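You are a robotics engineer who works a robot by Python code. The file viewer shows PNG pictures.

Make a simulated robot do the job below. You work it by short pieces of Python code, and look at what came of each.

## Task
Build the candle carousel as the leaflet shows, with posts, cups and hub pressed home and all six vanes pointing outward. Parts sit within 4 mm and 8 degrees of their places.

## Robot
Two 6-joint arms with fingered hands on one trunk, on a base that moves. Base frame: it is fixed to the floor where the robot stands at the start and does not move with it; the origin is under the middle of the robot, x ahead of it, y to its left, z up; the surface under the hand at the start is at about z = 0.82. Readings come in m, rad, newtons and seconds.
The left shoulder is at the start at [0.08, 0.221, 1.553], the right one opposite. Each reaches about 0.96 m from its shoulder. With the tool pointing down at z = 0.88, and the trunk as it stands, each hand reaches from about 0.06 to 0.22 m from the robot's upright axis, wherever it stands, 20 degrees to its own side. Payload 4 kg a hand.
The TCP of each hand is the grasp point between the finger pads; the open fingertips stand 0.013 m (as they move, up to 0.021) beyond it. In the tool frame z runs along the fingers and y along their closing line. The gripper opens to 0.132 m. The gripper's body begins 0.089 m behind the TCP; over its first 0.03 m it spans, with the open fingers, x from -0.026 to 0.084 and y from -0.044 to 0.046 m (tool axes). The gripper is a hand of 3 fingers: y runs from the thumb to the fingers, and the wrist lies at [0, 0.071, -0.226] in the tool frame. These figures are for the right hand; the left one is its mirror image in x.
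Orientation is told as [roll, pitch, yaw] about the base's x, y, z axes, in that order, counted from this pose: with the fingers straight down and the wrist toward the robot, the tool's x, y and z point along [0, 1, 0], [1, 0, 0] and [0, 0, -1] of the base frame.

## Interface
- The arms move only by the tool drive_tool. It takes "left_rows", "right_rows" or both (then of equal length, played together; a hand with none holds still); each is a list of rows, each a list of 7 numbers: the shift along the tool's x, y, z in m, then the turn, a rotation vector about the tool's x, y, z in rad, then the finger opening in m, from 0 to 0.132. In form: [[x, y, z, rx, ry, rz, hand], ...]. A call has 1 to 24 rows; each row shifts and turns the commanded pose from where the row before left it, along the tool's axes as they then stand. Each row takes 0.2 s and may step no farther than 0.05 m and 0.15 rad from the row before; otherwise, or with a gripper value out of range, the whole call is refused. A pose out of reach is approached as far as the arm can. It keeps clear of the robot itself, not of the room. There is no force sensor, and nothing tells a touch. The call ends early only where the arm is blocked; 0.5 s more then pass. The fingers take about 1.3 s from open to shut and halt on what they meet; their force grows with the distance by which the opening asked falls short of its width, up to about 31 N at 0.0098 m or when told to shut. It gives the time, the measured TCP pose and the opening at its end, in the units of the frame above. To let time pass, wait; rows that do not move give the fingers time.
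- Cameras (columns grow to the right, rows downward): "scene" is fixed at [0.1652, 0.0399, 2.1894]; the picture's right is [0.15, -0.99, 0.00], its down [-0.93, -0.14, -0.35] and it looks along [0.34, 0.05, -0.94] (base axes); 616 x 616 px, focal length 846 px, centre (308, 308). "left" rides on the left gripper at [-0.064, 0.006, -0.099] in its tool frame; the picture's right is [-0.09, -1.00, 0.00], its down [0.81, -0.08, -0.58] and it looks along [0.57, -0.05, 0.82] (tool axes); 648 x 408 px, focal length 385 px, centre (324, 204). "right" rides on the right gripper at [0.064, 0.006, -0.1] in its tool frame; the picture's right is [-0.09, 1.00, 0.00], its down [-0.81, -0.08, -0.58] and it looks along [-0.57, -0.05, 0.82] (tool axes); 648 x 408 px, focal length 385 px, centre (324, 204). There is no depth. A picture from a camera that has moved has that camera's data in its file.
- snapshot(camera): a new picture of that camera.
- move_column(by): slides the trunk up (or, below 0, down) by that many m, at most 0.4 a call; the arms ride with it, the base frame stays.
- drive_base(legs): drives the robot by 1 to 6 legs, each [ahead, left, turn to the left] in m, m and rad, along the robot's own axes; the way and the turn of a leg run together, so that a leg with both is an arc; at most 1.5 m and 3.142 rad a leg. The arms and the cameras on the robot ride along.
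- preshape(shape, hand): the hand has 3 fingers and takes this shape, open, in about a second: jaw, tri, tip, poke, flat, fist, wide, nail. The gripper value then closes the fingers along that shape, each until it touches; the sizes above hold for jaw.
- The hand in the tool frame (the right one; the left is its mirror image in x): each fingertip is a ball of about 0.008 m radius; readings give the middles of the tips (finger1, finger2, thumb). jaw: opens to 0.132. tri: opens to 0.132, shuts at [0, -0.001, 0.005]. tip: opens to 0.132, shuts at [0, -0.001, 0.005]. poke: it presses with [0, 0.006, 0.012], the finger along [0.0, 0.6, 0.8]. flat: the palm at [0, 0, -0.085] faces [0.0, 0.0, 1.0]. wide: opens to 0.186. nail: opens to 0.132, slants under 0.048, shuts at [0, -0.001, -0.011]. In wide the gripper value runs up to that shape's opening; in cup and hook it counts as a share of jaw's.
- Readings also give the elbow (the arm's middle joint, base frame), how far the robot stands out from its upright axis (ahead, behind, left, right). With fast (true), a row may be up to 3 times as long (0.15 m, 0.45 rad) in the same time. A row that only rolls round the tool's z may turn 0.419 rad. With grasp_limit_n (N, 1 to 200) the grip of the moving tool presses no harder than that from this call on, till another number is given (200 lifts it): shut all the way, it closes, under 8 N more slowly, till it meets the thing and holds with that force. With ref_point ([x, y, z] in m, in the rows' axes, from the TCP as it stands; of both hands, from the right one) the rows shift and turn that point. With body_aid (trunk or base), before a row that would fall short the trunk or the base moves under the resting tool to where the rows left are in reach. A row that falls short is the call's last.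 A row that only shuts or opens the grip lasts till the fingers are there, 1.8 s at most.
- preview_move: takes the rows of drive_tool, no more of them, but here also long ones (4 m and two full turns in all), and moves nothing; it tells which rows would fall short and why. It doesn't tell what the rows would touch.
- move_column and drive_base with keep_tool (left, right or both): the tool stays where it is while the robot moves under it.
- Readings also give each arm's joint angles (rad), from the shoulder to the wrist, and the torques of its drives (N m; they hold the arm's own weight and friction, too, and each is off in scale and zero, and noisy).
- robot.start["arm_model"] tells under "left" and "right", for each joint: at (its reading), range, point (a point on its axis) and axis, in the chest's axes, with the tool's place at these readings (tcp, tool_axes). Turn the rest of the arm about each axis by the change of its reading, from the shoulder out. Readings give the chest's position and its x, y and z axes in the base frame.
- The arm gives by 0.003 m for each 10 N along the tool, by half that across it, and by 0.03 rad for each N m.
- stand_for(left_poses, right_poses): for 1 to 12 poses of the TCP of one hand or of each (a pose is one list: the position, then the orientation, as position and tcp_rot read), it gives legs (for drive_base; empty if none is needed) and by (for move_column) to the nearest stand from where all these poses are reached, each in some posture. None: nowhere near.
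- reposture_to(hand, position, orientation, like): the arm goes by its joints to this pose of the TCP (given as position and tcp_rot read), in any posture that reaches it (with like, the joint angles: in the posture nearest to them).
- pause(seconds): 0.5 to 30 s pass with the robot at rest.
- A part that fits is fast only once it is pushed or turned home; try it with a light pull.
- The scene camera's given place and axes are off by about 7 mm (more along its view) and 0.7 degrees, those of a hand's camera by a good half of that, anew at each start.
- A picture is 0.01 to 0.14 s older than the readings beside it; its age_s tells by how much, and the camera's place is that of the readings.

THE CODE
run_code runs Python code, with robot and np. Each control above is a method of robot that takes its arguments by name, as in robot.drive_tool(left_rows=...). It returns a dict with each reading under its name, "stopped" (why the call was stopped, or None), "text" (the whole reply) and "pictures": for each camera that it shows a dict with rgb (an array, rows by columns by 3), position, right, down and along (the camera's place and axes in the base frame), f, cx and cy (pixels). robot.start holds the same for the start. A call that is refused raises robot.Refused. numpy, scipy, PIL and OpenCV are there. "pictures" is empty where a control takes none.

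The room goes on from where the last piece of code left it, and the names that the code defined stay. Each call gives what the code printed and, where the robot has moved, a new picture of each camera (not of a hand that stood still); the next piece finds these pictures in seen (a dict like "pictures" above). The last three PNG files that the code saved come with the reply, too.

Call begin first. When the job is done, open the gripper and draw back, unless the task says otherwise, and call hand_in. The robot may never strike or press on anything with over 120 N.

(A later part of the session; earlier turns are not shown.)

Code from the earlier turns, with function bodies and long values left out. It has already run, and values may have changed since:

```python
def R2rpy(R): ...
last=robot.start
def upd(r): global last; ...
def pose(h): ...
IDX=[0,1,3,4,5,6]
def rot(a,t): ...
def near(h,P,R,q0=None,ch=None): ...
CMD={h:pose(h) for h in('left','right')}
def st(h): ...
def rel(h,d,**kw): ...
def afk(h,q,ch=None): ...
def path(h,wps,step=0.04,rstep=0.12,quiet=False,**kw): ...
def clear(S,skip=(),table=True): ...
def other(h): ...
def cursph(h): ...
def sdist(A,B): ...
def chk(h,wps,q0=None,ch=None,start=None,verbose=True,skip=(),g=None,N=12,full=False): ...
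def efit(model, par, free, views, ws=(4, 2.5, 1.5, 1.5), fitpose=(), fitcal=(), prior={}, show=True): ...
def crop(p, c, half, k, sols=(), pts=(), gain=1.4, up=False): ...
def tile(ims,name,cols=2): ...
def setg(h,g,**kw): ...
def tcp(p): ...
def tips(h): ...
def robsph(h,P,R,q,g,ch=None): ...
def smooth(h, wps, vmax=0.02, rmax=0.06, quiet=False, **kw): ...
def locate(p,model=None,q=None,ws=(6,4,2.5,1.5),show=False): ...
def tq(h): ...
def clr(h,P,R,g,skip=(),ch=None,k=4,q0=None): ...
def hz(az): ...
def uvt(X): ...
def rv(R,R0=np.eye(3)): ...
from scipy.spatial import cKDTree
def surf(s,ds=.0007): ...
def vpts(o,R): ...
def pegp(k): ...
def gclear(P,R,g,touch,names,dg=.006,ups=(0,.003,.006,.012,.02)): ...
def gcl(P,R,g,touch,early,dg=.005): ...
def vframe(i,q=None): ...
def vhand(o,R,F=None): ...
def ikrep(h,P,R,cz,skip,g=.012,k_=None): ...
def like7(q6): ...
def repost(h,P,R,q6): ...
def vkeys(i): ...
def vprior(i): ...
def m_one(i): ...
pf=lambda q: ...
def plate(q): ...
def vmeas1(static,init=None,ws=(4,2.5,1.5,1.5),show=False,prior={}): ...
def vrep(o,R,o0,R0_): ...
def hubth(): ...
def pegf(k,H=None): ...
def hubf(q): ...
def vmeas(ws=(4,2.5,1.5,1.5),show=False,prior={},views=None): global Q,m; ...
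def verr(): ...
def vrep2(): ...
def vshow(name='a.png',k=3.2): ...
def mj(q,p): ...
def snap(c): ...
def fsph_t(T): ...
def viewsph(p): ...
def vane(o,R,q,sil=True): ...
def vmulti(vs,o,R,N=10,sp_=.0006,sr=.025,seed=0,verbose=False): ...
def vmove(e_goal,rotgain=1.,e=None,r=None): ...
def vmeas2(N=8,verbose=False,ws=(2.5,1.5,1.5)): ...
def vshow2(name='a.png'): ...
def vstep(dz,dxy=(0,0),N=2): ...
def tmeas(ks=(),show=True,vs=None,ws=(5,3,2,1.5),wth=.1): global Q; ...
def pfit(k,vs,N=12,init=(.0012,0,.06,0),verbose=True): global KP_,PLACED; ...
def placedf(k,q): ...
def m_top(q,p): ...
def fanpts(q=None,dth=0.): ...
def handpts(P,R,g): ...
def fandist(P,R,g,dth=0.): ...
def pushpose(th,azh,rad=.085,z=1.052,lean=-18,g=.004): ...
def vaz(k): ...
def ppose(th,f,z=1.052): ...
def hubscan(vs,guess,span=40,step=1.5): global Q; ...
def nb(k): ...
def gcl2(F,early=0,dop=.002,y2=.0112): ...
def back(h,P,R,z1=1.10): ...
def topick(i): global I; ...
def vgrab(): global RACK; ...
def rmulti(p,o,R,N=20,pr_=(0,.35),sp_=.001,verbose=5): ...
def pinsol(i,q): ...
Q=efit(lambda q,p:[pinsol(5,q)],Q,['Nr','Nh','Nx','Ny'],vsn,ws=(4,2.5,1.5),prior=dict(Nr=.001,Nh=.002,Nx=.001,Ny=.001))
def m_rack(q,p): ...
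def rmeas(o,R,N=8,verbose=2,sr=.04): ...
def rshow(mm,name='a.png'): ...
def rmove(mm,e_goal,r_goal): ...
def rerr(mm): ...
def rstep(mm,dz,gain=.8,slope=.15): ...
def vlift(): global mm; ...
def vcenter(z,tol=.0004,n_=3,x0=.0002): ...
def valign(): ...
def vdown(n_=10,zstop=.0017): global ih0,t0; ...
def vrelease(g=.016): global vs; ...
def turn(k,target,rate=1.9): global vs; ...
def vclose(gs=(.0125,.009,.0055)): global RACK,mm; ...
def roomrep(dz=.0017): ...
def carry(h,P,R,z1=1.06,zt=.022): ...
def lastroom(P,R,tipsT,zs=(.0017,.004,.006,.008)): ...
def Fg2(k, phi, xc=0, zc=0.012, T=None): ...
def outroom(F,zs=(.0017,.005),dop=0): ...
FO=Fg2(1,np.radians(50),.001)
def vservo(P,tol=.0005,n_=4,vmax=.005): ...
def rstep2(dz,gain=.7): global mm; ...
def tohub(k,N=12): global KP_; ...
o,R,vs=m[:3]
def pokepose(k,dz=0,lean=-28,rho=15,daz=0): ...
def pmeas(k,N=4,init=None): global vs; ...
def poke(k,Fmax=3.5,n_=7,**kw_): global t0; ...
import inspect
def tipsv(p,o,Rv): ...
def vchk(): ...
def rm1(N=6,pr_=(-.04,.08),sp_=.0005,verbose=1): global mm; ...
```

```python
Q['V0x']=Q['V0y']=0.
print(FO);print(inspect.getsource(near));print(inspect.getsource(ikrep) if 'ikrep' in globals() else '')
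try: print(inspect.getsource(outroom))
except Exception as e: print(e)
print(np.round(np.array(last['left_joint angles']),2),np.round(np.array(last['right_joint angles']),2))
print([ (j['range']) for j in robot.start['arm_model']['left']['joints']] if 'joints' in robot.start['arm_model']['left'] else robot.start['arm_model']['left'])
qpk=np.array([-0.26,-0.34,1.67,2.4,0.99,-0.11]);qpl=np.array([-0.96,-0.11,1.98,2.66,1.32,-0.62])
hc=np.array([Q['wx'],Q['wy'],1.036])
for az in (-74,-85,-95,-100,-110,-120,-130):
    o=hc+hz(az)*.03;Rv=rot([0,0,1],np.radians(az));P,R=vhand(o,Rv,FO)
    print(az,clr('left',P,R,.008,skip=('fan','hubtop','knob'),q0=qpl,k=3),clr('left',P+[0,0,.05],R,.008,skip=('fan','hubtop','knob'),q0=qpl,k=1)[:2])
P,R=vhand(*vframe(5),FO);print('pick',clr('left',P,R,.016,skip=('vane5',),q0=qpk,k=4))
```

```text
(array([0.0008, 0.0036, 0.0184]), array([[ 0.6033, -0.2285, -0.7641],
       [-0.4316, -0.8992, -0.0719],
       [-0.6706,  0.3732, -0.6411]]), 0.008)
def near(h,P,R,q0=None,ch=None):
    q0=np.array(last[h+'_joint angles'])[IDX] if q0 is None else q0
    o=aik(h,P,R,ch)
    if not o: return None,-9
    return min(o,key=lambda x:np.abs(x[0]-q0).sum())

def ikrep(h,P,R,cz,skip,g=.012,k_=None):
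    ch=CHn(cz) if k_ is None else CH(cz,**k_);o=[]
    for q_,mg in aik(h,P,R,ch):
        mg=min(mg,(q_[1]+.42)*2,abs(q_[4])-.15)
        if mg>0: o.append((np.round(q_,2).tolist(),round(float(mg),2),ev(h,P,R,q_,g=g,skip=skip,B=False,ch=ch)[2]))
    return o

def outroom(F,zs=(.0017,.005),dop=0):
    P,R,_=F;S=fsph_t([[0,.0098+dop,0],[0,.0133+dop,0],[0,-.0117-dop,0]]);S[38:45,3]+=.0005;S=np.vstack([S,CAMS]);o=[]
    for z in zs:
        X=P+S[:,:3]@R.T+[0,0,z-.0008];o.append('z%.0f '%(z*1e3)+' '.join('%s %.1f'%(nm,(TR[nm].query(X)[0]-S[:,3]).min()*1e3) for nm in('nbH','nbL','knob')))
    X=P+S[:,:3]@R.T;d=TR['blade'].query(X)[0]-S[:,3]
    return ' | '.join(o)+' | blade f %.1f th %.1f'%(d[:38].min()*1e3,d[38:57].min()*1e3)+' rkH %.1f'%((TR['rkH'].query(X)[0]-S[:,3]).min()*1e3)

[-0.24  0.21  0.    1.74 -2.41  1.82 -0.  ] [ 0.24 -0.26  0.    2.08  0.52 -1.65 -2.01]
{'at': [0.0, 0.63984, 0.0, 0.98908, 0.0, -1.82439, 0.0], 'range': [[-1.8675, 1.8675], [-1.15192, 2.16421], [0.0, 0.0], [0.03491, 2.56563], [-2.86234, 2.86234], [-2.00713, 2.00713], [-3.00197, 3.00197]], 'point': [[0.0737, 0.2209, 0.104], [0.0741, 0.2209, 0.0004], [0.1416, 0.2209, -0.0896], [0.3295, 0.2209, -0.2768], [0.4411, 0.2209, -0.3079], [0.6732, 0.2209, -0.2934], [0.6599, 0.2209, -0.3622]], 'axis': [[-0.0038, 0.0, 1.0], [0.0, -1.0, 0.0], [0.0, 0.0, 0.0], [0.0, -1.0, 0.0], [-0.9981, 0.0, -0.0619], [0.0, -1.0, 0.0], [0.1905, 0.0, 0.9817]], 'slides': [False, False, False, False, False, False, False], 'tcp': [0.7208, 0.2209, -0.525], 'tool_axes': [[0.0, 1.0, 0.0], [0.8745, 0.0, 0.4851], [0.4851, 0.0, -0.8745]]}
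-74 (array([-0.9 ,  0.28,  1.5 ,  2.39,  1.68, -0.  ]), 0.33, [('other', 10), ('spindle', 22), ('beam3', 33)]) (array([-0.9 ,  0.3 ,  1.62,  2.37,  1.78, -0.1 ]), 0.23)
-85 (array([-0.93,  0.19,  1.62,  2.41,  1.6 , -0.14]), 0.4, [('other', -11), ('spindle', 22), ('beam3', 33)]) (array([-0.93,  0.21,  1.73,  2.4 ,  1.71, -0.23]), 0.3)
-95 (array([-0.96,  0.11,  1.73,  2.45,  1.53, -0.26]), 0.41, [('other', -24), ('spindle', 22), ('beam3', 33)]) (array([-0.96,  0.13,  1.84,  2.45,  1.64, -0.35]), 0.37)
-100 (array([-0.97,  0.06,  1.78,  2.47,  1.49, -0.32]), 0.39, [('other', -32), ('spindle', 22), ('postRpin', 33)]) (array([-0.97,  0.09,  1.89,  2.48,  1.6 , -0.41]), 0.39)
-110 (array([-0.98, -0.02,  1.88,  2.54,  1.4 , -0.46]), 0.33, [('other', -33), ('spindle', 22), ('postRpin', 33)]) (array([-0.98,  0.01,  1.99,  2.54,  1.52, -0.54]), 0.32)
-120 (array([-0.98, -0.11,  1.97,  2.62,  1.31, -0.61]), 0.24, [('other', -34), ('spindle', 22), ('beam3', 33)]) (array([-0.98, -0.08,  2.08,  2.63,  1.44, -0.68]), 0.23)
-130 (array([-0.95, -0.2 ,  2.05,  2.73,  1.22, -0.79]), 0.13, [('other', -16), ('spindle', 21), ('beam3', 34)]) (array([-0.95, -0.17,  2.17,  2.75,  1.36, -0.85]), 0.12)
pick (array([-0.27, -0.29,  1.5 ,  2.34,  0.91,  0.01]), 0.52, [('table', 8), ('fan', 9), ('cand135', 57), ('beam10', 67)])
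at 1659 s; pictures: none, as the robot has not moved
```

```python
def jsim(h,qs,g=.016,N=10,skip=()):
    B=cursph(other(h))
    for qa,qb in zip(qs[:-1],qs[1:]):
        c=(9,'');Ps=[]
        for t in np.linspace(0,1,N+1):
            q=np.array(qa)+(np.array(qb)-np.array(qa))*t;P,R=afk(h,q)[:2];S=robsph(h,P,R,q,g,None);d=clear(S,skip);d['other']=sdist(S,B);k=min(d,key=d.get);c=min(c,(round(float(d[k]),3),k));Ps.append(P)
        Ps=np.array(Ps);print(np.round(qb,2),'TCP uvz',np.round(uvt(Ps[-1]),3),'zmin %.3f'%Ps[:,2].min(),c)
qc=np.array(last['left_joint angles'])[IDX]
P0,R0_=CMD['left'];q1_=near('left',P0+[0,0,.04],R0_)[0]
QS=[qc,q1_,[.35,.2,1.85,-2.41,1.5,0],[.35,.0,1.85,-2.4,.7,0],[.35,.0,1.85,-1.2,.7,0],[.35,.0,1.85,0,.7,0],[.35,.0,1.85,1.2,.7,0],[.35,.0,1.85,2.34,.7,0],[.2,-.1,1.85,2.34,1.1,0]]
jsim('left',QS)
P,R=vhand(*vframe(5),FO)
for dz in(0,.05,.1,.15,.2,.25): print(dz,clr('left',P+[0,0,dz],R,.016,skip=('vane5',),q0=qpk,k=3))
pr=vs[1];print('right cam',np.round(pr['position']-hc,3),np.round(pr['along'],2),'tips',np.round(pose('right')[0]+np.array(last['right_fingertips'])@pose('right')[1].T-hc,3))
```

```text
[-0.25  0.26  1.8  -2.4   1.89  0.07] TCP uvz [ 0.479 -0.079  1.13 ] zmin 1.091 (0.015, 'fan')
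[ 0.35  0.2   1.85 -2.41  1.5   0.  ] TCP uvz [0.615 0.145 1.124] zmin 1.123 (0.047, 'fan')
[ 0.35  0.    1.85 -2.4   0.7   0.  ] TCP uvz [0.688 0.18  1.106] zmin 1.106 (0.11, 'fan')
[ 0.35  0.    1.85 -1.2   0.7   0.  ] TCP uvz [0.646 0.107 1.328] zmin 1.106 (0.141, 'leaflet')
[0.35 0.   1.85 0.   0.7  0.  ] TCP uvz [0.545 0.278 1.457] zmin 1.328 (0.183, 'fan')
[0.35 0.   1.85 1.2  0.7  0.  ] TCP uvz [0.512 0.475 1.329] zmin 1.329 (0.183, 'fan')
[0.35 0.   1.85 2.34 0.7  0.  ] TCP uvz [0.586 0.454 1.115] zmin 1.115 (0.183, 'fan')
[ 0.2  -0.1   1.85  2.34  1.1   0.  ] TCP uvz [0.497 0.377 1.031] zmin 1.031 (0.137, 'fan')
0 (array([-0.27, -0.29,  1.5 ,  2.34,  0.91,  0.01]), 0.52, [('table', 8), ('fan', 9), ('cand135', 57)])
0.05 (array([-0.27, -0.34,  1.7 ,  2.41,  1.02, -0.11]), 0.45, [('fan', 8), ('table', 58), ('beam10', 64)])
0.1 (array([-0.27, -0.38,  1.87,  2.46,  1.13, -0.22]), 0.4, [('fan', 28), ('beam10', 70), ('postL', 80)])
0.15 (array([-0.27, -0.39,  2.03,  2.5 ,  1.24, -0.31]), 0.37, [('fan', 39), ('beam10', 95), ('postLpin', 104)])
0.2 (array([-0.27, -0.39,  2.17,  2.52,  1.36, -0.4 ]), 0.34, [('fan', 69), ('beam10', 127), ('postLpin', 135)])
0.25 (array([-0.27, -0.36,  2.3 ,  2.53,  1.48, -0.49]), 0.27, [('fan', 105), ('beam10', 164), ('hubtop', 167)])
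right cam [-0.022 -0.264  0.049] [ 0.2   0.96 -0.19] tips [[-0.053 -0.135  0.079]
 [-0.034 -0.123  0.089]
 [ 0.034 -0.16  -0.039]]
at 1659 s; pictures: none, as the robot has not moved
```

```python
def fanclr(h,P,R,q0,g=.016,q=None):
    qj=near(h,P,R,q0)[0];S=robsph(h,P,R,qj,g,None);sv=Q['wth']
    if q is not None: Q['wth']=np.radians(q)
    F=fanpts();Q['wth']=sv
    d=cKDTree(F).query(S[:,:3])[0]-S[:,3];i=d.argmin();return round(d[i]*1e3),i,len(S),np.round(S[i],3)
P,R=vhand(*vframe(5),FO)
for dz in(0,.02,.04,.06,.08,.1,.13): print(dz,[fanclr('left',P+[0,0,dz],R,qpk,q=a)[0] for a in(-134.3,-145,-155,-165,-120)],fanclr('left',P+[0,0,dz],R,qpk))
S=robsph('left',P,R,near('left',P,R,qpk)[0],.016,None);print(np.round(S[S[:,3]>.02],3))
```

```text
0 [15, 14, 18, 28, 28] (15, np.int64(50), 66, array([0.325, 0.2  , 1.016, 0.06 ]))
0.02 [12, 11, 13, 23, 26] (12, np.int64(50), 66, array([0.325, 0.2  , 1.036, 0.06 ]))
0.04 [14, 11, 13, 22, 28] (14, np.int64(50), 66, array([0.325, 0.2  , 1.056, 0.06 ]))
0.06 [21, 16, 18, 26, 35] (21, np.int64(50), 66, array([0.325, 0.2  , 1.076, 0.06 ]))
0.08 [31, 25, 27, 30, 41] (31, np.int64(50), 66, array([0.325, 0.2  , 1.096, 0.06 ]))
0.1 [43, 38, 34, 31, 38] (43, np.int64(50), 66, array([0.325, 0.2  , 1.116, 0.06 ]))
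0.13 [56, 52, 43, 38, 42] (56, np.int64(45), 66, array([0.363, 0.26 , 1.071, 0.04 ]))
[[0.369 0.287 0.911 0.03 ]
 [0.353 0.284 0.917 0.03 ]
 [0.337 0.282 0.924 0.03 ]
 [0.354 0.334 0.959 0.022]
 [0.357 0.302 0.957 0.022]
 [0.363 0.26  0.941 0.04 ]
 [0.354 0.245 0.959 0.04 ]
 [0.344 0.23  0.978 0.04 ]
 [0.334 0.215 0.997 0.04 ]
 [0.325 0.2   1.016 0.04 ]
 [0.325 0.2   1.016 0.06 ]
 [0.325 0.2   1.016 0.055]
 [0.281 0.196 1.038 0.055]
 [0.238 0.191 1.06  0.055]
 [0.194 0.187 1.082 0.055]
 [0.15  0.183 1.105 0.055]
 [0.107 0.178 1.127 0.055]
 [0.063 0.174 1.149 0.055]
 [0.019 0.17  1.171 0.055]
 [0.019 0.17  1.171 0.065]
 [0.031 0.171 1.233 0.065]
 [0.043 0.172 1.295 0.065]
 [0.054 0.173 1.356 0.065]
 [0.066 0.175 1.418 0.065]
 [0.077 0.176 1.479 0.065]
 [0.089 0.177 1.541 0.065]]
at 1659 s; pictures: none, as the robot has not moved
```

```python
rel('left',[0,0,.04],step=.01,quiet=True)
Pq,Rq=afk('left',np.array(QS[2]))[:2];print(chk('left',[(Pq,Rq)],full=True,verbose=False))
path('left',[(Pq,Rq)],step=.03,rstep=.07)
for q_ in QS[3:5]:
    Pq,Rq=afk('left',np.array(q_))[:2];repost('left',Pq,Rq,np.array(q_))
```

```text
(0.13089738093982617, (0.05, 'knob'), np.float64(0.05656027828695065))
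left t 1664.1 P [0.5209 0.3595 1.1194] err mm [-1.2  4.2 -4.6] mrad [-6.  2. -3.] open 0.0162 q [ 0.36  0.19  1.86 -2.4   1.51 -0.01] cz 1.5402
None time_s: 1665.7
left_position: [0.5772, 0.4156, 1.1054]
left_tcp_rot: [0.785, 0.406, -2.3]
left_opening: 0.0162
left_shape: jaw
left_fingertips: [[-0.0127, 0.0158, 0.0047], [0.0117, 0.0155, 0.0051], [-0.0001, -0.0173, 0.0041]]
left_joint angles: [0.358, -0.01, 0.0, 1.866, -2.395, 0.709, -0.005]
left_
left t 1665.7 P [0.5772 0.4156 1.1054] err mm [-0.7  0.9  0.1] mrad [-1. -0. -1.] open 0.0162 q [ 0.36 -0.01  1.87 -2.4   0.71 -0.  ] cz 1.5402
None time_s: 1668.2
left_position: [0.5652, 0.3328, 1.3276]
left_tcp_rot: [1.984, 0.213, -2.26]
left_opening: 0.0162
left_shape: jaw
left_fingertips: [[-0.0127, 0.0158, 0.0047], [0.0117, 0.0155, 0.0051], [-0.0001, -0.0173, 0.0041]]
left_joint angles: [0.358, -0.012, 0.0, 1.871, -1.208, 0.702, 0.014]
left
left t 1668.2 P [0.5652 0.3328 1.3276] err mm [0.6 1.1 0.1] mrad [-3.  0.  1.] open 0.0162 q [ 0.36 -0.01  1.87 -1.21  0.7   0.01] cz 1.5402
at 1668 s; pictures: scene, left
```

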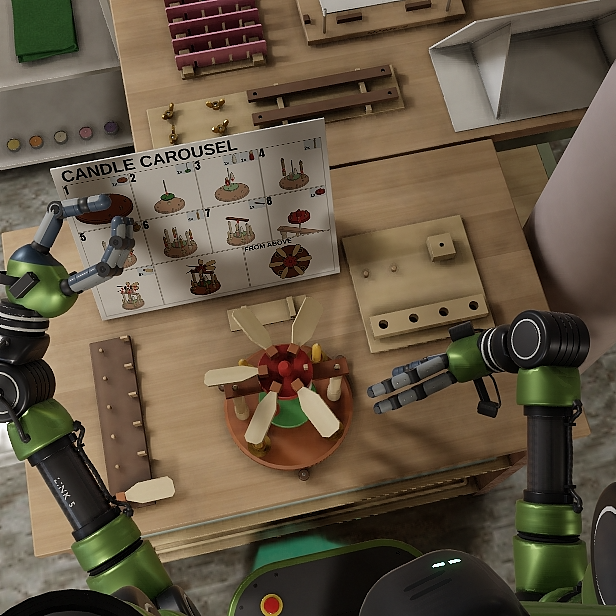

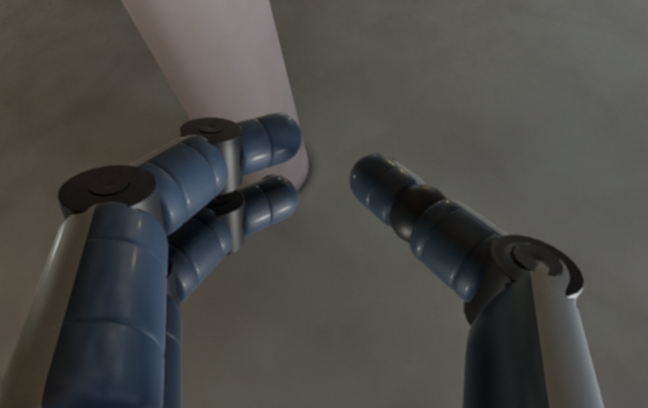

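```python
def repost(h,P,R,q6):
    r=upd(robot.reposture_to(hand=h,position=[float(x) for x in P],orientation=[float(x) for x in R2rpy(R)],like=like7(q6)));print(r['stopped']);CMD[h]=(np.array(P,float),R);st(h)
for q_ in QS[5:]:
    Pq,Rq=afk('left',np.array(q_))[:2];repost('left',Pq,Rq,np.array(q_))
I=5;P,R=vhand(*vframe(5),FO);W=[(P+[0,0,.2],R)];print(chk('left',W,full=True))
```

```text
None
left t 1670.5 P [0.4084 0.4555 1.455 ] err mm [ 0.4  0.4 -1.2] mrad [-3. -3. -2.] open 0.0162 q [ 0.36 -0.01  1.87 -0.    0.7   0.01] cz 1.5402
None
left t 1672.8 P [0.3081 0.6288 1.3269] err mm [ 0.6  1.4 -0.7] mrad [-1.  2. -4.] open 0.0162 q [ 0.36 -0.01  1.87  1.2   0.69 -0.  ] cz 1.5402
None
left t 1675.0 P [0.3828 0.6347 1.1145] err mm [-0.7  0.6  0.5] mrad [1. 3. 5.] open 0.0162 q [ 0.36 -0.01  1.87  2.35  0.7  -0.01] cz 1.5402
None
left t 1676.3 P [0.3288 0.5306 1.0293] err mm [ 0.6  0.4 -0.7] mrad [0. 3. 1.] open 0.0162 q [ 0.2  -0.11  1.86  2.34  1.1  -0.  ] cz 1.5402
wp [0.3101 0.3623 1.0446] q [-0.27 -0.38  2.17  2.52  1.36 -0.4 ] margin 0.34 min 0.34 jump 0.05 clear (0.069, 'fan')
(0.3424715323196881, (0.069, 'fan'), np.float64(0.050028018216712156))
at 1676 s; pictures: scene, left
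```

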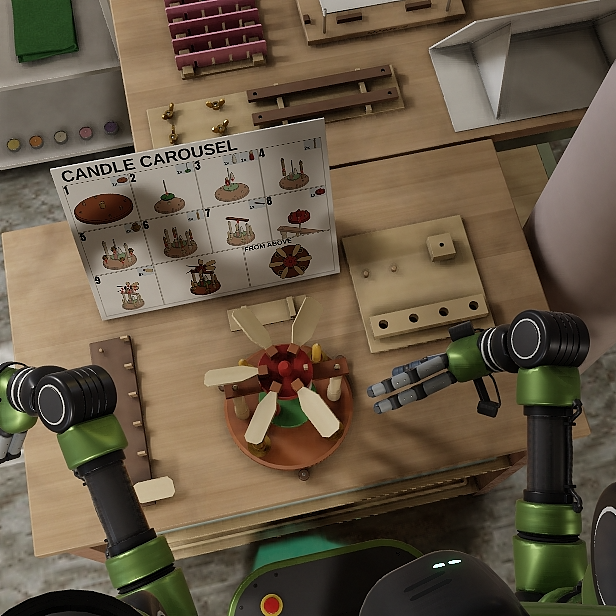

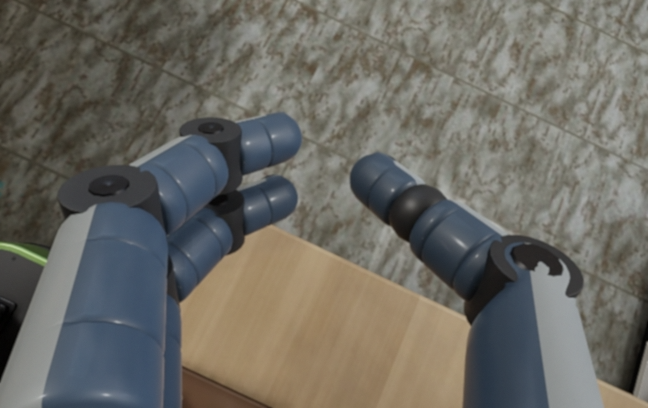

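```python
W=[(P+[0,0,.11]+hz(111)*.035,R)];print(chk('left',W,full=True));path('left',W,step=.025,rstep=.06)
p=snap('left');tile([crop(p,(324,204),(324,204),2,m_rack(Q,0))],'a.png',1)
```

```text
wp [0.2976 0.395  0.9546] q [-0.12 -0.4   1.92  2.52  1.06 -0.36] margin 0.34 min 0.34 jump 0.04 clear (0.056, 'fan')
(0.3432153177639763, (0.056, 'fan'), np.float64(0.035566808554081675))
left t 1679.1 P [0.2967 0.395  0.9552] err mm [-0.9 -0.   0.6] mrad [ 5.  2. -0.] open 0.0162 q [-0.13 -0.41  1.93  2.51  1.06 -0.36] cz 1.5405
at 1679 s; pictures: scene, left, a.png
```

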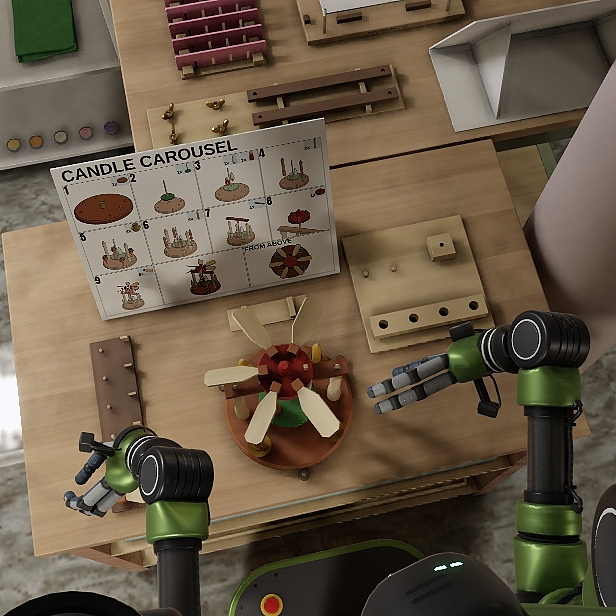

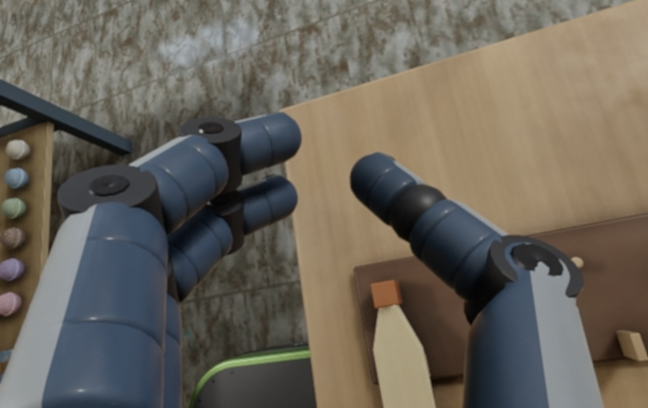

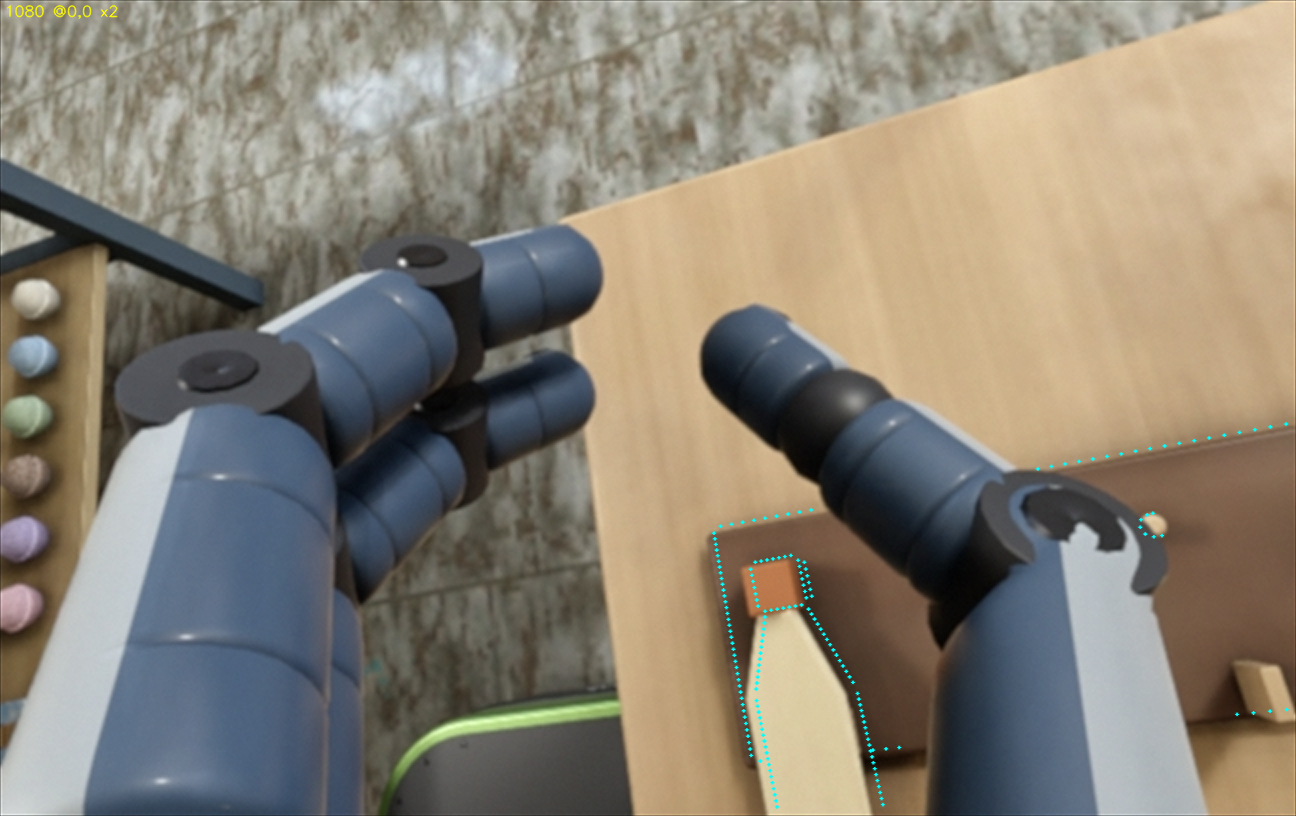

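```python
pA=locate(p,m_rack,ws=(8,5,3,2,1.5));print(pA['dp'])
W=[(P+[0,0,.05]+hz(111)*.012,R)];print(chk('left',W,full=True));path('left',W,step=.012,rstep=.06)
pB=locate(snap('left'),m_rack,ws=(8,5,3,2,1.5));print(pB['dp'])
Q=efit(m_rack,Q,['v5th','v5a','v5b'],[pA,pB],fitpose=[pA,pB],ws=(5,3,2,1.5),prior=dict(v5th=.05,v5a=.03,v5b=.03),show=False)
print({k:round(Q[k],4) for k in Q if k[:2]=='v5'},pA['dp'],pB['dp'])
ps=snap('scene')
tile([crop(pB,(340,240),(150,160),2.6,m_rack(Q,0)),crop(ps,(220,440),(110,110),3.8,[])],'a.png',2)
```

```text
[ 0.0019  0.0016 -0.0012  0.0009 -0.0009  0.0004]
wp [0.3058 0.3735 0.8946] q [-0.22 -0.35  1.7   2.42  0.99 -0.15] margin 0.44 min 0.35 jump 0.03 clear (0.017, 'fan')
(0.3512779804195021, (0.017, 'fan'), np.float64(0.027481352368362355))
left t 1680.7 P [0.305  0.3743 0.8961] err mm [-0.8  0.8  1.5] mrad [5. 2. 2.] open 0.0162 q [-0.22 -0.36  1.72  2.42  0.99 -0.15] cz 1.5405
[ 0.0003  0.0002  0.0011  0.0008 -0.0002  0.0024]
{'v5x': np.float64(0.3065), 'v5y': np.float64(0.3617), 'v5z': np.float64(0.8262), 'v5th': np.float64(-1.192), 'v5a': np.float64(-0.001), 'v5b': np.float64(0.0229)} [ 0.0019  0.0019 -0.0011  0.0007 -0.0007 -0.0009] [ 0.0003  0.0004  0.0017  0.0002 -0.0001 -0.0003]
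at 1681 s; pictures: scene, left, a.png
```

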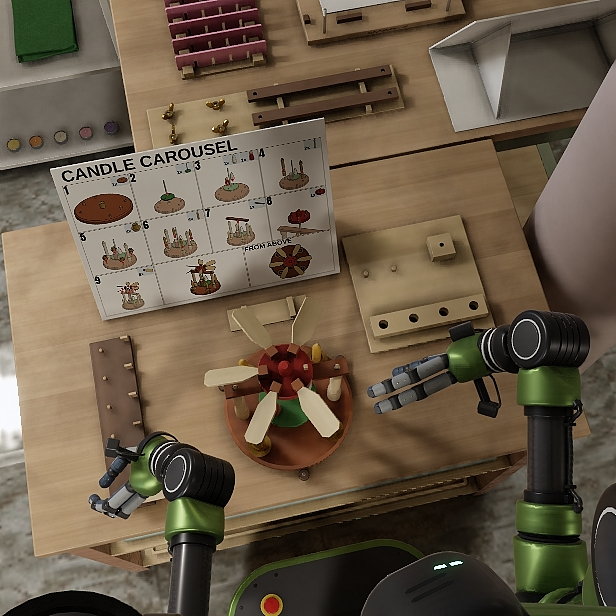

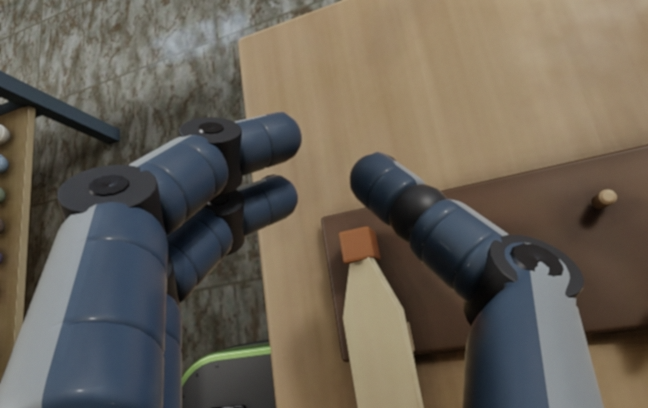

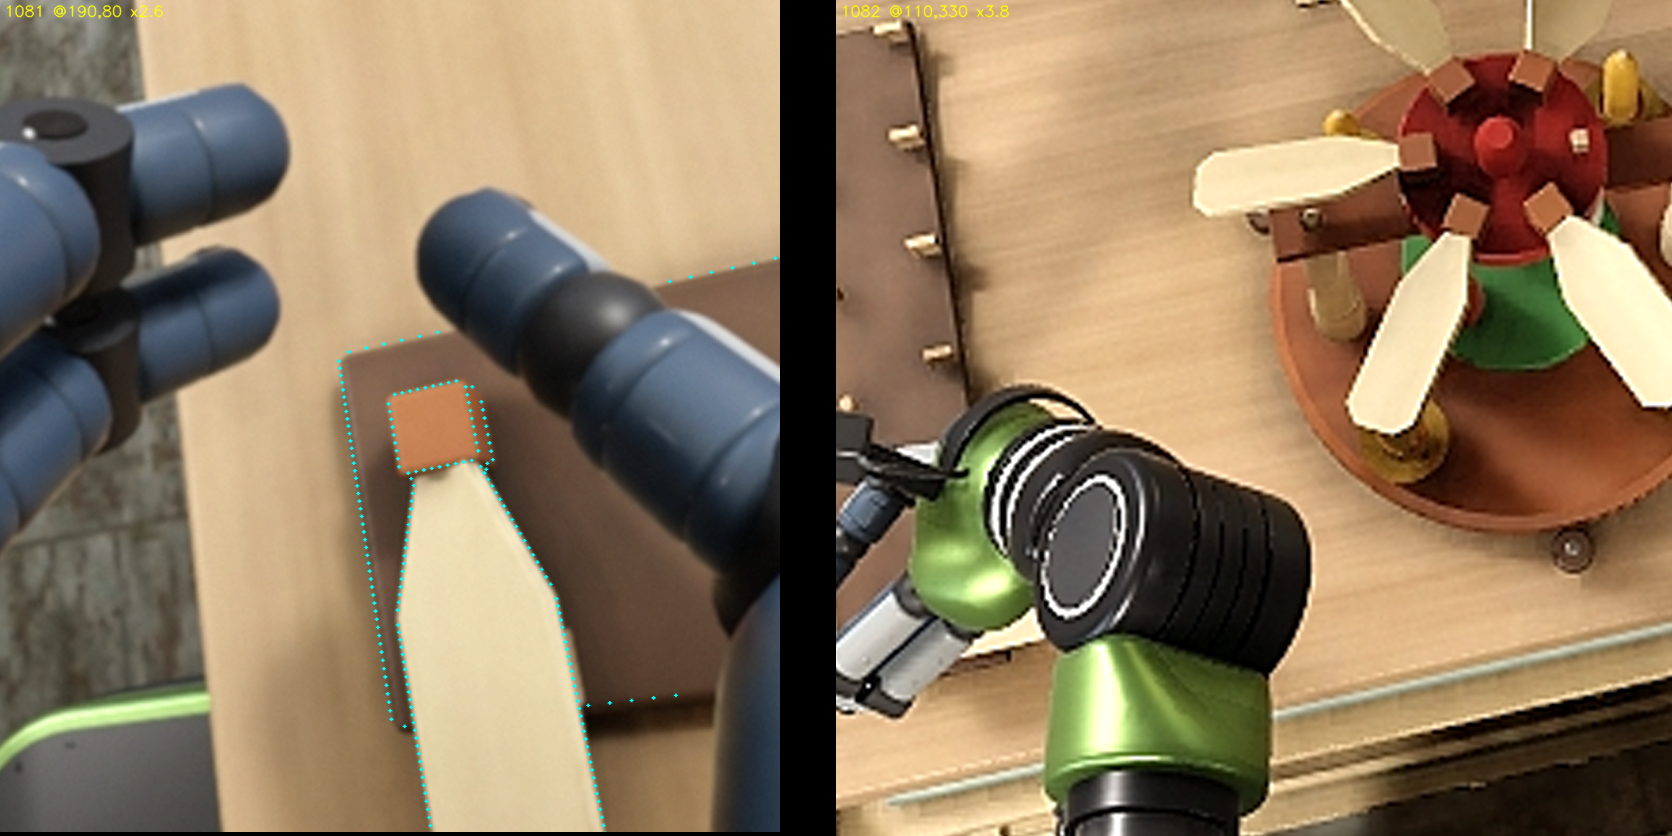

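```python
for ph in (34,38,42,46,50,54,58):
    F=Fg2(1,np.radians(ph),.001);print(ph,outroom(F),'| open',outroom(F,zs=(.0017,),dop=.003))
    P_,R_=vhand(*vframe(5),F);print('     fan',[fanclr('left',P_+[0,0,dz],R_,qpk)[0] for dz in(0,.02,.04,.06)],clr('left',P_,R_,.016,skip=('vane5','fan'),q0=qpk,k=2))
```

```text
34 z2 nbH 3.9 nbL 4.5 knob -2.9 | z5 nbH 3.9 nbL 4.8 knob -1.1 | blade f 2.0 th 0.9 rkH 10.0 | open z2 nbH 3.4 nbL 2.4 knob -3.1 | blade f 4.8 th 2.9 rkH 8.1
     fan [62, 66, 73, 80] (array([-0.04, -0.35,  1.66,  2.79,  0.79, -0.37]), 0.07, [('table', 8), ('beam10', 94)])
38 z2 nbH 4.0 nbL 4.7 knob -1.7 | z5 nbH 4.0 nbL 4.8 knob 0.2 | blade f 1.9 th 0.9 rkH 9.9 | open z2 nbH 3.4 nbL 2.7 knob -1.7 | blade f 4.8 th 2.9 rkH 8.1
     fan [48, 51, 58, 67] (array([-0.1 , -0.34,  1.63,  2.66,  0.81, -0.26]), 0.2, [('table', 8), ('beam10', 87)])
42 z2 nbH 4.0 nbL 4.8 knob -0.4 | z5 nbH 4.0 nbL 4.9 knob 1.6 | blade f 1.9 th 0.9 rkH 9.9 | open z2 nbH 3.3 nbL 2.8 knob -0.2 | blade f 4.8 th 2.9 rkH 8.1
     fan [35, 37, 43, 52] (array([-0.16, -0.33,  1.6 ,  2.54,  0.84, -0.16]), 0.32, [('table', 8), ('beam10', 81)])
46 z2 nbH 4.0 nbL 4.9 knob 1.0 | z5 nbH 4.0 nbL 4.9 knob 2.9 | blade f 1.8 th 0.9 rkH 7.6 | open z2 nbH 3.3 nbL 2.9 knob 1.2 | blade f 4.7 th 3.0 rkH 6.2
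     fan [24, 24, 28, 37] (array([-0.22, -0.31,  1.55,  2.44,  0.87, -0.07]), 0.43, [('table', 8), ('cand135', 71)])
50 z2 nbH 4.0 nbL 4.9 knob 2.4 | z5 nbH 4.0 nbL 4.9 knob 4.3 | blade f 1.8 th 0.9 rkH 5.1 | open z2 nbH 3.2 nbL 3.0 knob 2.7 | blade f 4.7 th 3.0 rkH 3.7
     fan [15, 13, 15, 22] (array([-0.27, -0.29,  1.5 ,  2.34,  0.91,  0.  ]), 0.52, [('table', 8), ('cand135', 57)])
54 z2 nbH 4.0 nbL 4.9 knob 3.8 | z5 nbH 4.0 nbL 5.0 knob 5.7 | blade f 1.8 th 0.9 rkH 2.6 | open z2 nbH 3.2 nbL 3.1 knob 4.2 | blade f 4.6 th 3.1 rkH 1.1
     fan [11, 4, 4, 9] (array([-0.32, -0.27,  1.45,  2.26,  0.96,  0.07]), 0.6, [('table', 8), ('cand135', 44)])
58 z2 nbH 4.0 nbL 5.0 knob 5.2 | z5 nbH 4.0 nbL 5.0 knob 7.1 | blade f 1.7 th 0.9 rkH 0.0 | open z2 nbH 3.1 nbL 3.2 knob 5.7 | blade f 4.6 th 3.1 rkH -1.5
     fan [10, 0, -4, -3] (array([-0.36, -0.24,  1.39,  2.18,  1.  ,  0.13]), 0.68, [('table', 8), ('cand135', 32)])
at 1681 s; pictures: none, as the robot has not moved
```

```python
FO=Fg2(1,np.radians(52),.001);P,R=vhand(*vframe(5),FO);print('now',fanclr('left',*pose('left')[:2],qpk)[0])
W=[(P+[0,0,.03]+(CMD['left'][0]-tcp(pB)[0]),R)];print(chk('left',W,full=True,skip=('fan',)),fanclr('left',*W[0],qpk)[0])
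smooth('left',W,vmax=.01,quiet=True)
p=vservo(P+[0,0,.025],.001,2,.01);print('rot err',rv(tcp(p)[1],R))
ps=snap('scene')
tile([crop(p,(340,220),(150,160),2.6,m_rack(Q,0)),crop(ps,(220,440),(110,110),3.8,[])],'a.png',2)
```

```text
now 27
wp [0.3106 0.3598 0.8721] q [-0.3  -0.31  1.59  2.34  1.   -0.02] margin 0.52 min 0.45 jump 0.02 clear (0.004, 'vane5')
(0.44709042683192246, (0.004, 'vane5'), np.float64(0.024987501563693115)) 6
to go [-0.8  0.1 -5.8]
to go [-0.1 -0.7  0.3]
rot err [-0.0009  0.0032 -0.0041]
at 1683 s; pictures: scene, left, a.png
```

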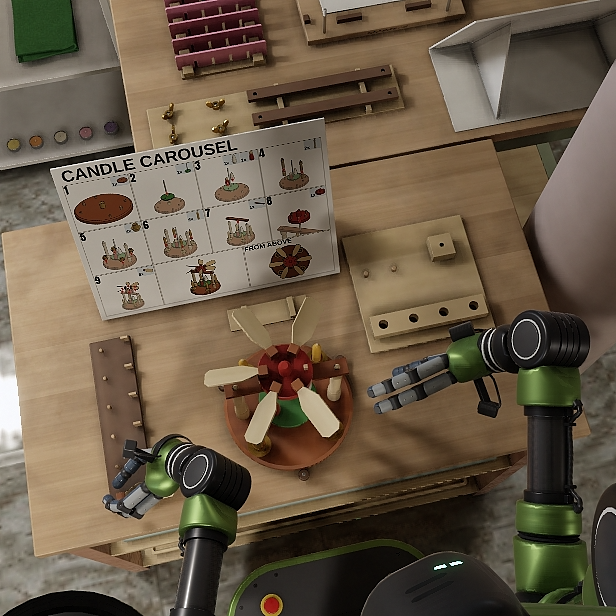

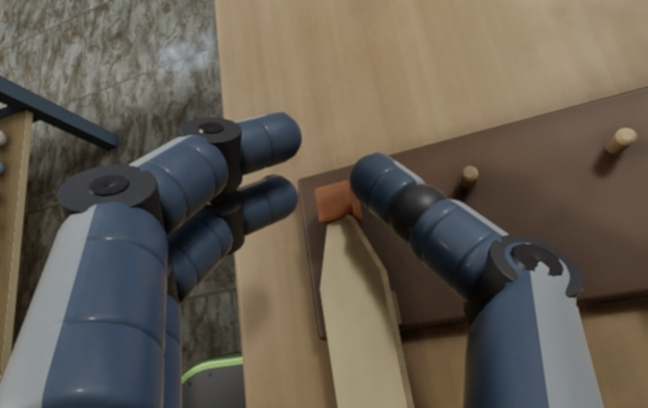

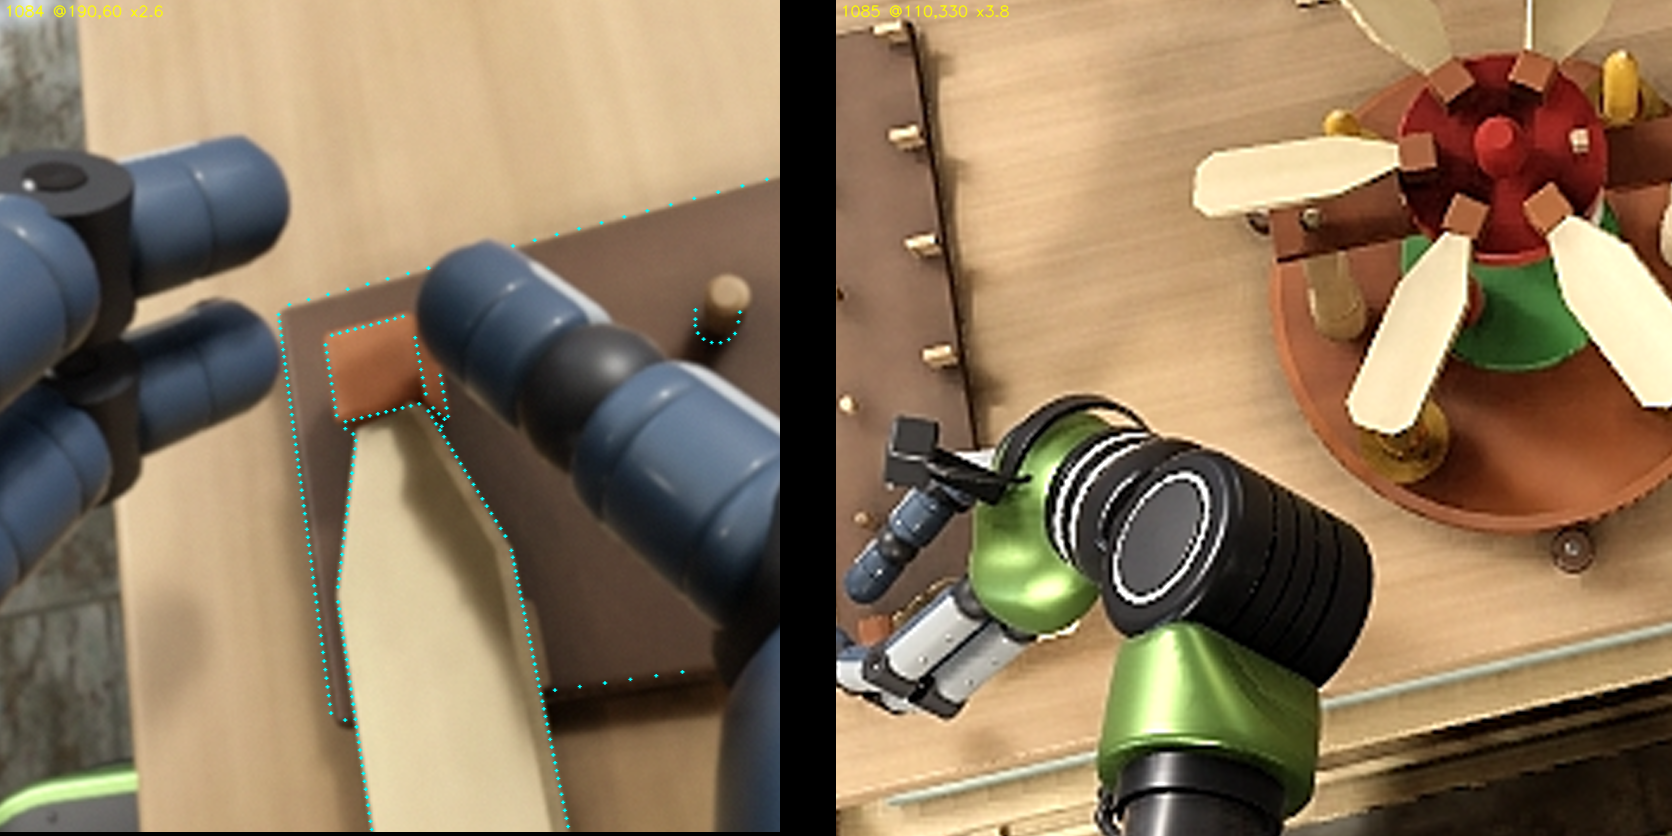

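```python
vservo(P+[0,0,.012],.001,2);t0=tq('left');p=vservo(P+[0,0,.003],.0005,3);p,d=vchk();print(tipsv(p,*vframe(I)),p['dp'],rv(tcp(p)[1],R))
tile([crop(p,(340,200),(110,120),4,m_rack(Q,0))],'a.png',1)
```

```text
to go [ -0.1  -0.7 -12.6]
to go [-0.2  0.7  0.6]
to go [-0.2  0.7 -8.4]
to go [-0.8 -1.  -0.8]
to go [-0.3 -0.6 -0.4]
to go [-0.36 -0.57 -3.37] F [-2.2  1.9 -3.4] thumb [0.0006, -0.0164, 0.0042] [ 2.  18.4 12.6]
[[-13.1  -4.8  33.7]
 [  0.7 -15.2  16.4]
 [  2.   18.4  12.6]] [ 0.002  -0.0004  0.0011 -0.0001 -0.     -0.0008] [ 0.0039 -0.0007 -0.0047]
at 1685 s; pictures: scene, left, a.png
```

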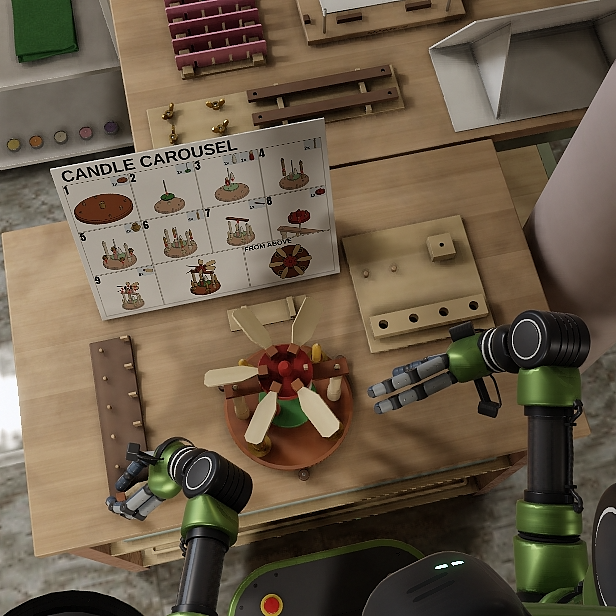

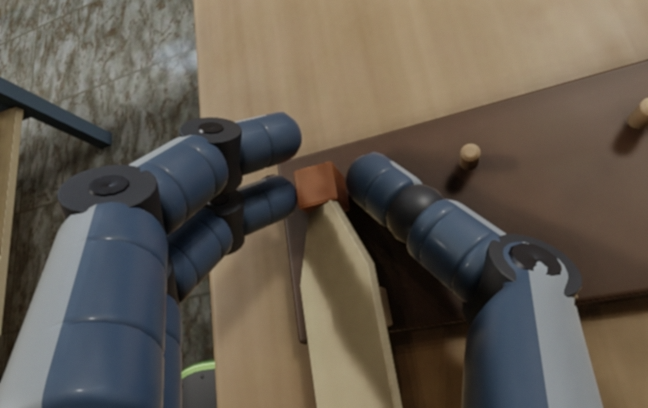

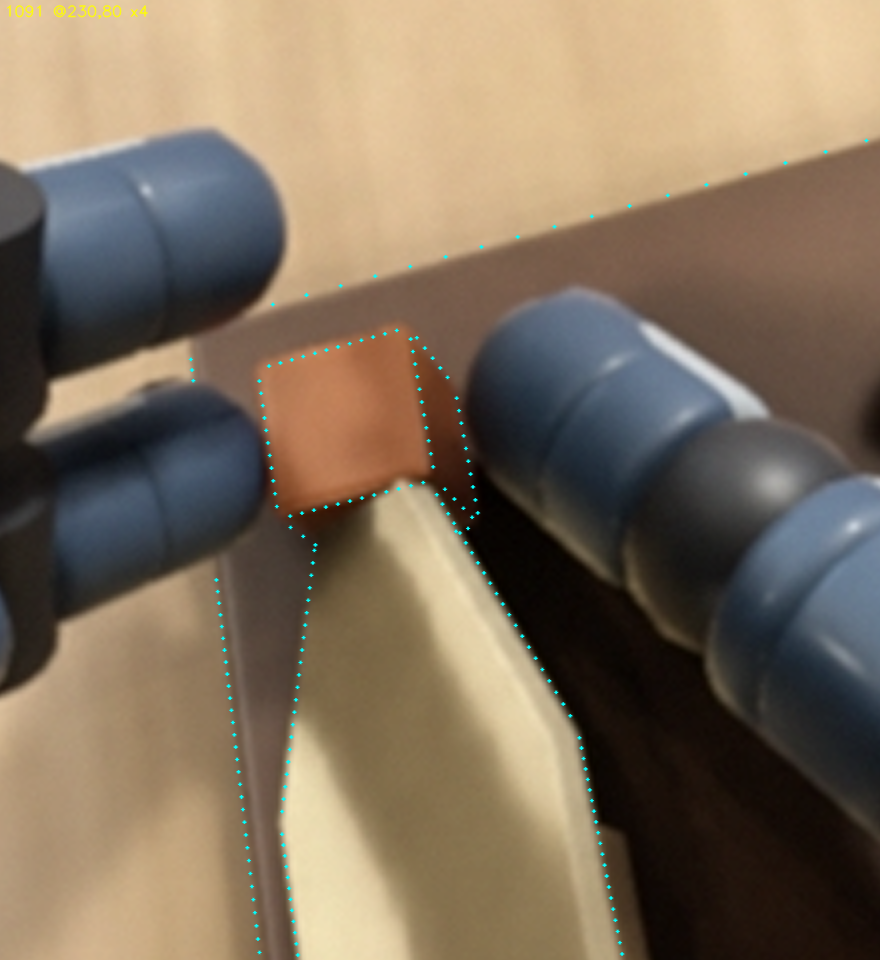

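```python
rel('left',vframe(I)[1]@np.array([-.0003,-.0011,-.0012]),step=.002,quiet=True);upd(robot.pause(seconds=.5));p,d=vchk();print(tipsv(p,*vframe(I)))
setg('left',.0125,grasp_limit_n=9);upd(robot.pause(seconds=.5));p,d=vchk();print(tipsv(p,*vframe(I)))
tile([crop(p,(340,200),(110,120),4,m_rack(Q,0))],'a.png',1)
```

```text
to go [-0.39 -0.27 -3.38] F [ -1.8   3.4 -10.4] thumb [0.0006, -0.0164, 0.0042] [ 2.  18.1 12.6]
[[-13.1  -5.2  33.7]
 [  0.7 -15.4  16.4]
 [  2.   18.1  12.6]]
to go [-0.24  0.79 -2.45] F [-1.4 -0.9 -4. ] thumb [-0.0004, -0.0133, 0.0044] [ 0.4 14.6 13.4]
[[-12.7  -4.5  31.5]
 [  0.5 -16.2  14.5]
 [  0.4  14.6  13.4]]
at 1688 s; pictures: scene, left, a.png
```

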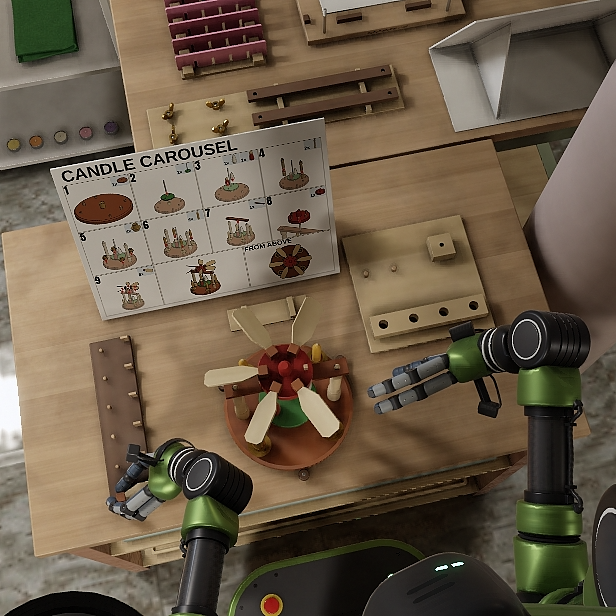

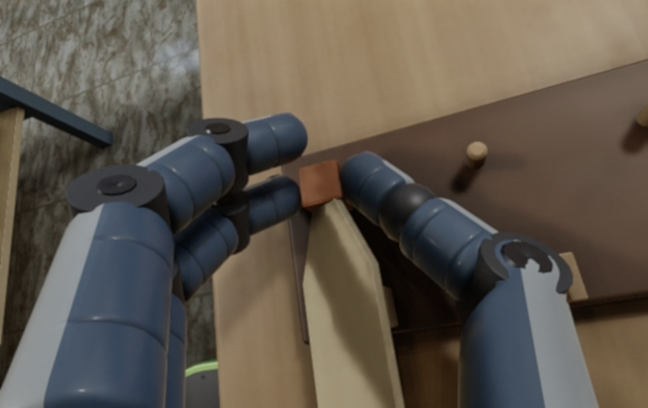

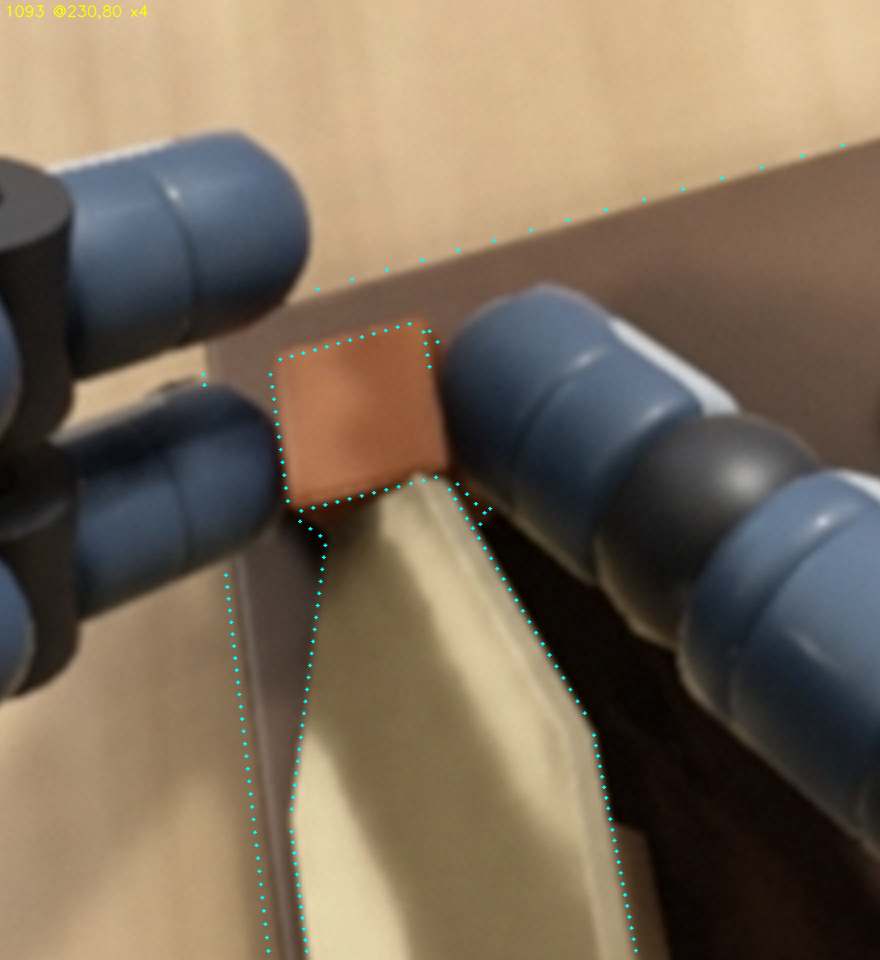

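```python
rel('left',vframe(I)[1]@np.array([0,.0006,-.0005]),step=.002,quiet=True);upd(robot.pause(seconds=.5));p,d=vchk();print(tipsv(p,*vframe(I)))
setg('left',.009,grasp_limit_n=9);upd(robot.pause(seconds=.5));p,d=vchk();print(tipsv(p,*vframe(I)));tips('left')
tile([crop(p,(340,200),(110,120),4,m_rack(Q,0))],'a.png',1)
```

```text
to go [-0.35  1.39 -3.21] F [-0.8  0.8 -6.3] thumb [0.0003, -0.015, 0.0045] [ 1.2 15.3 13. ]
[[-12.6  -5.1  32.3]
 [  0.6 -16.8  15.3]
 [  1.2  15.3  13. ]]
to go [ 0.04 -0.24 -1.94] F [-3.5  0.3 -2.3] thumb [-0.0002, -0.0114, 0.0028] [ 1.1 14.  14.4]
[[-10.    3.3  29.6]
 [  1.3 -12.2  13.6]
 [  1.1  14.   14.4]]
left open 0.0115 tips [[-12.5, 6.4, 3.0], [11.8, 11.8, 5.0], [-0.2, -11.4, 2.8]]
at 1690 s; pictures: scene, a.png
```

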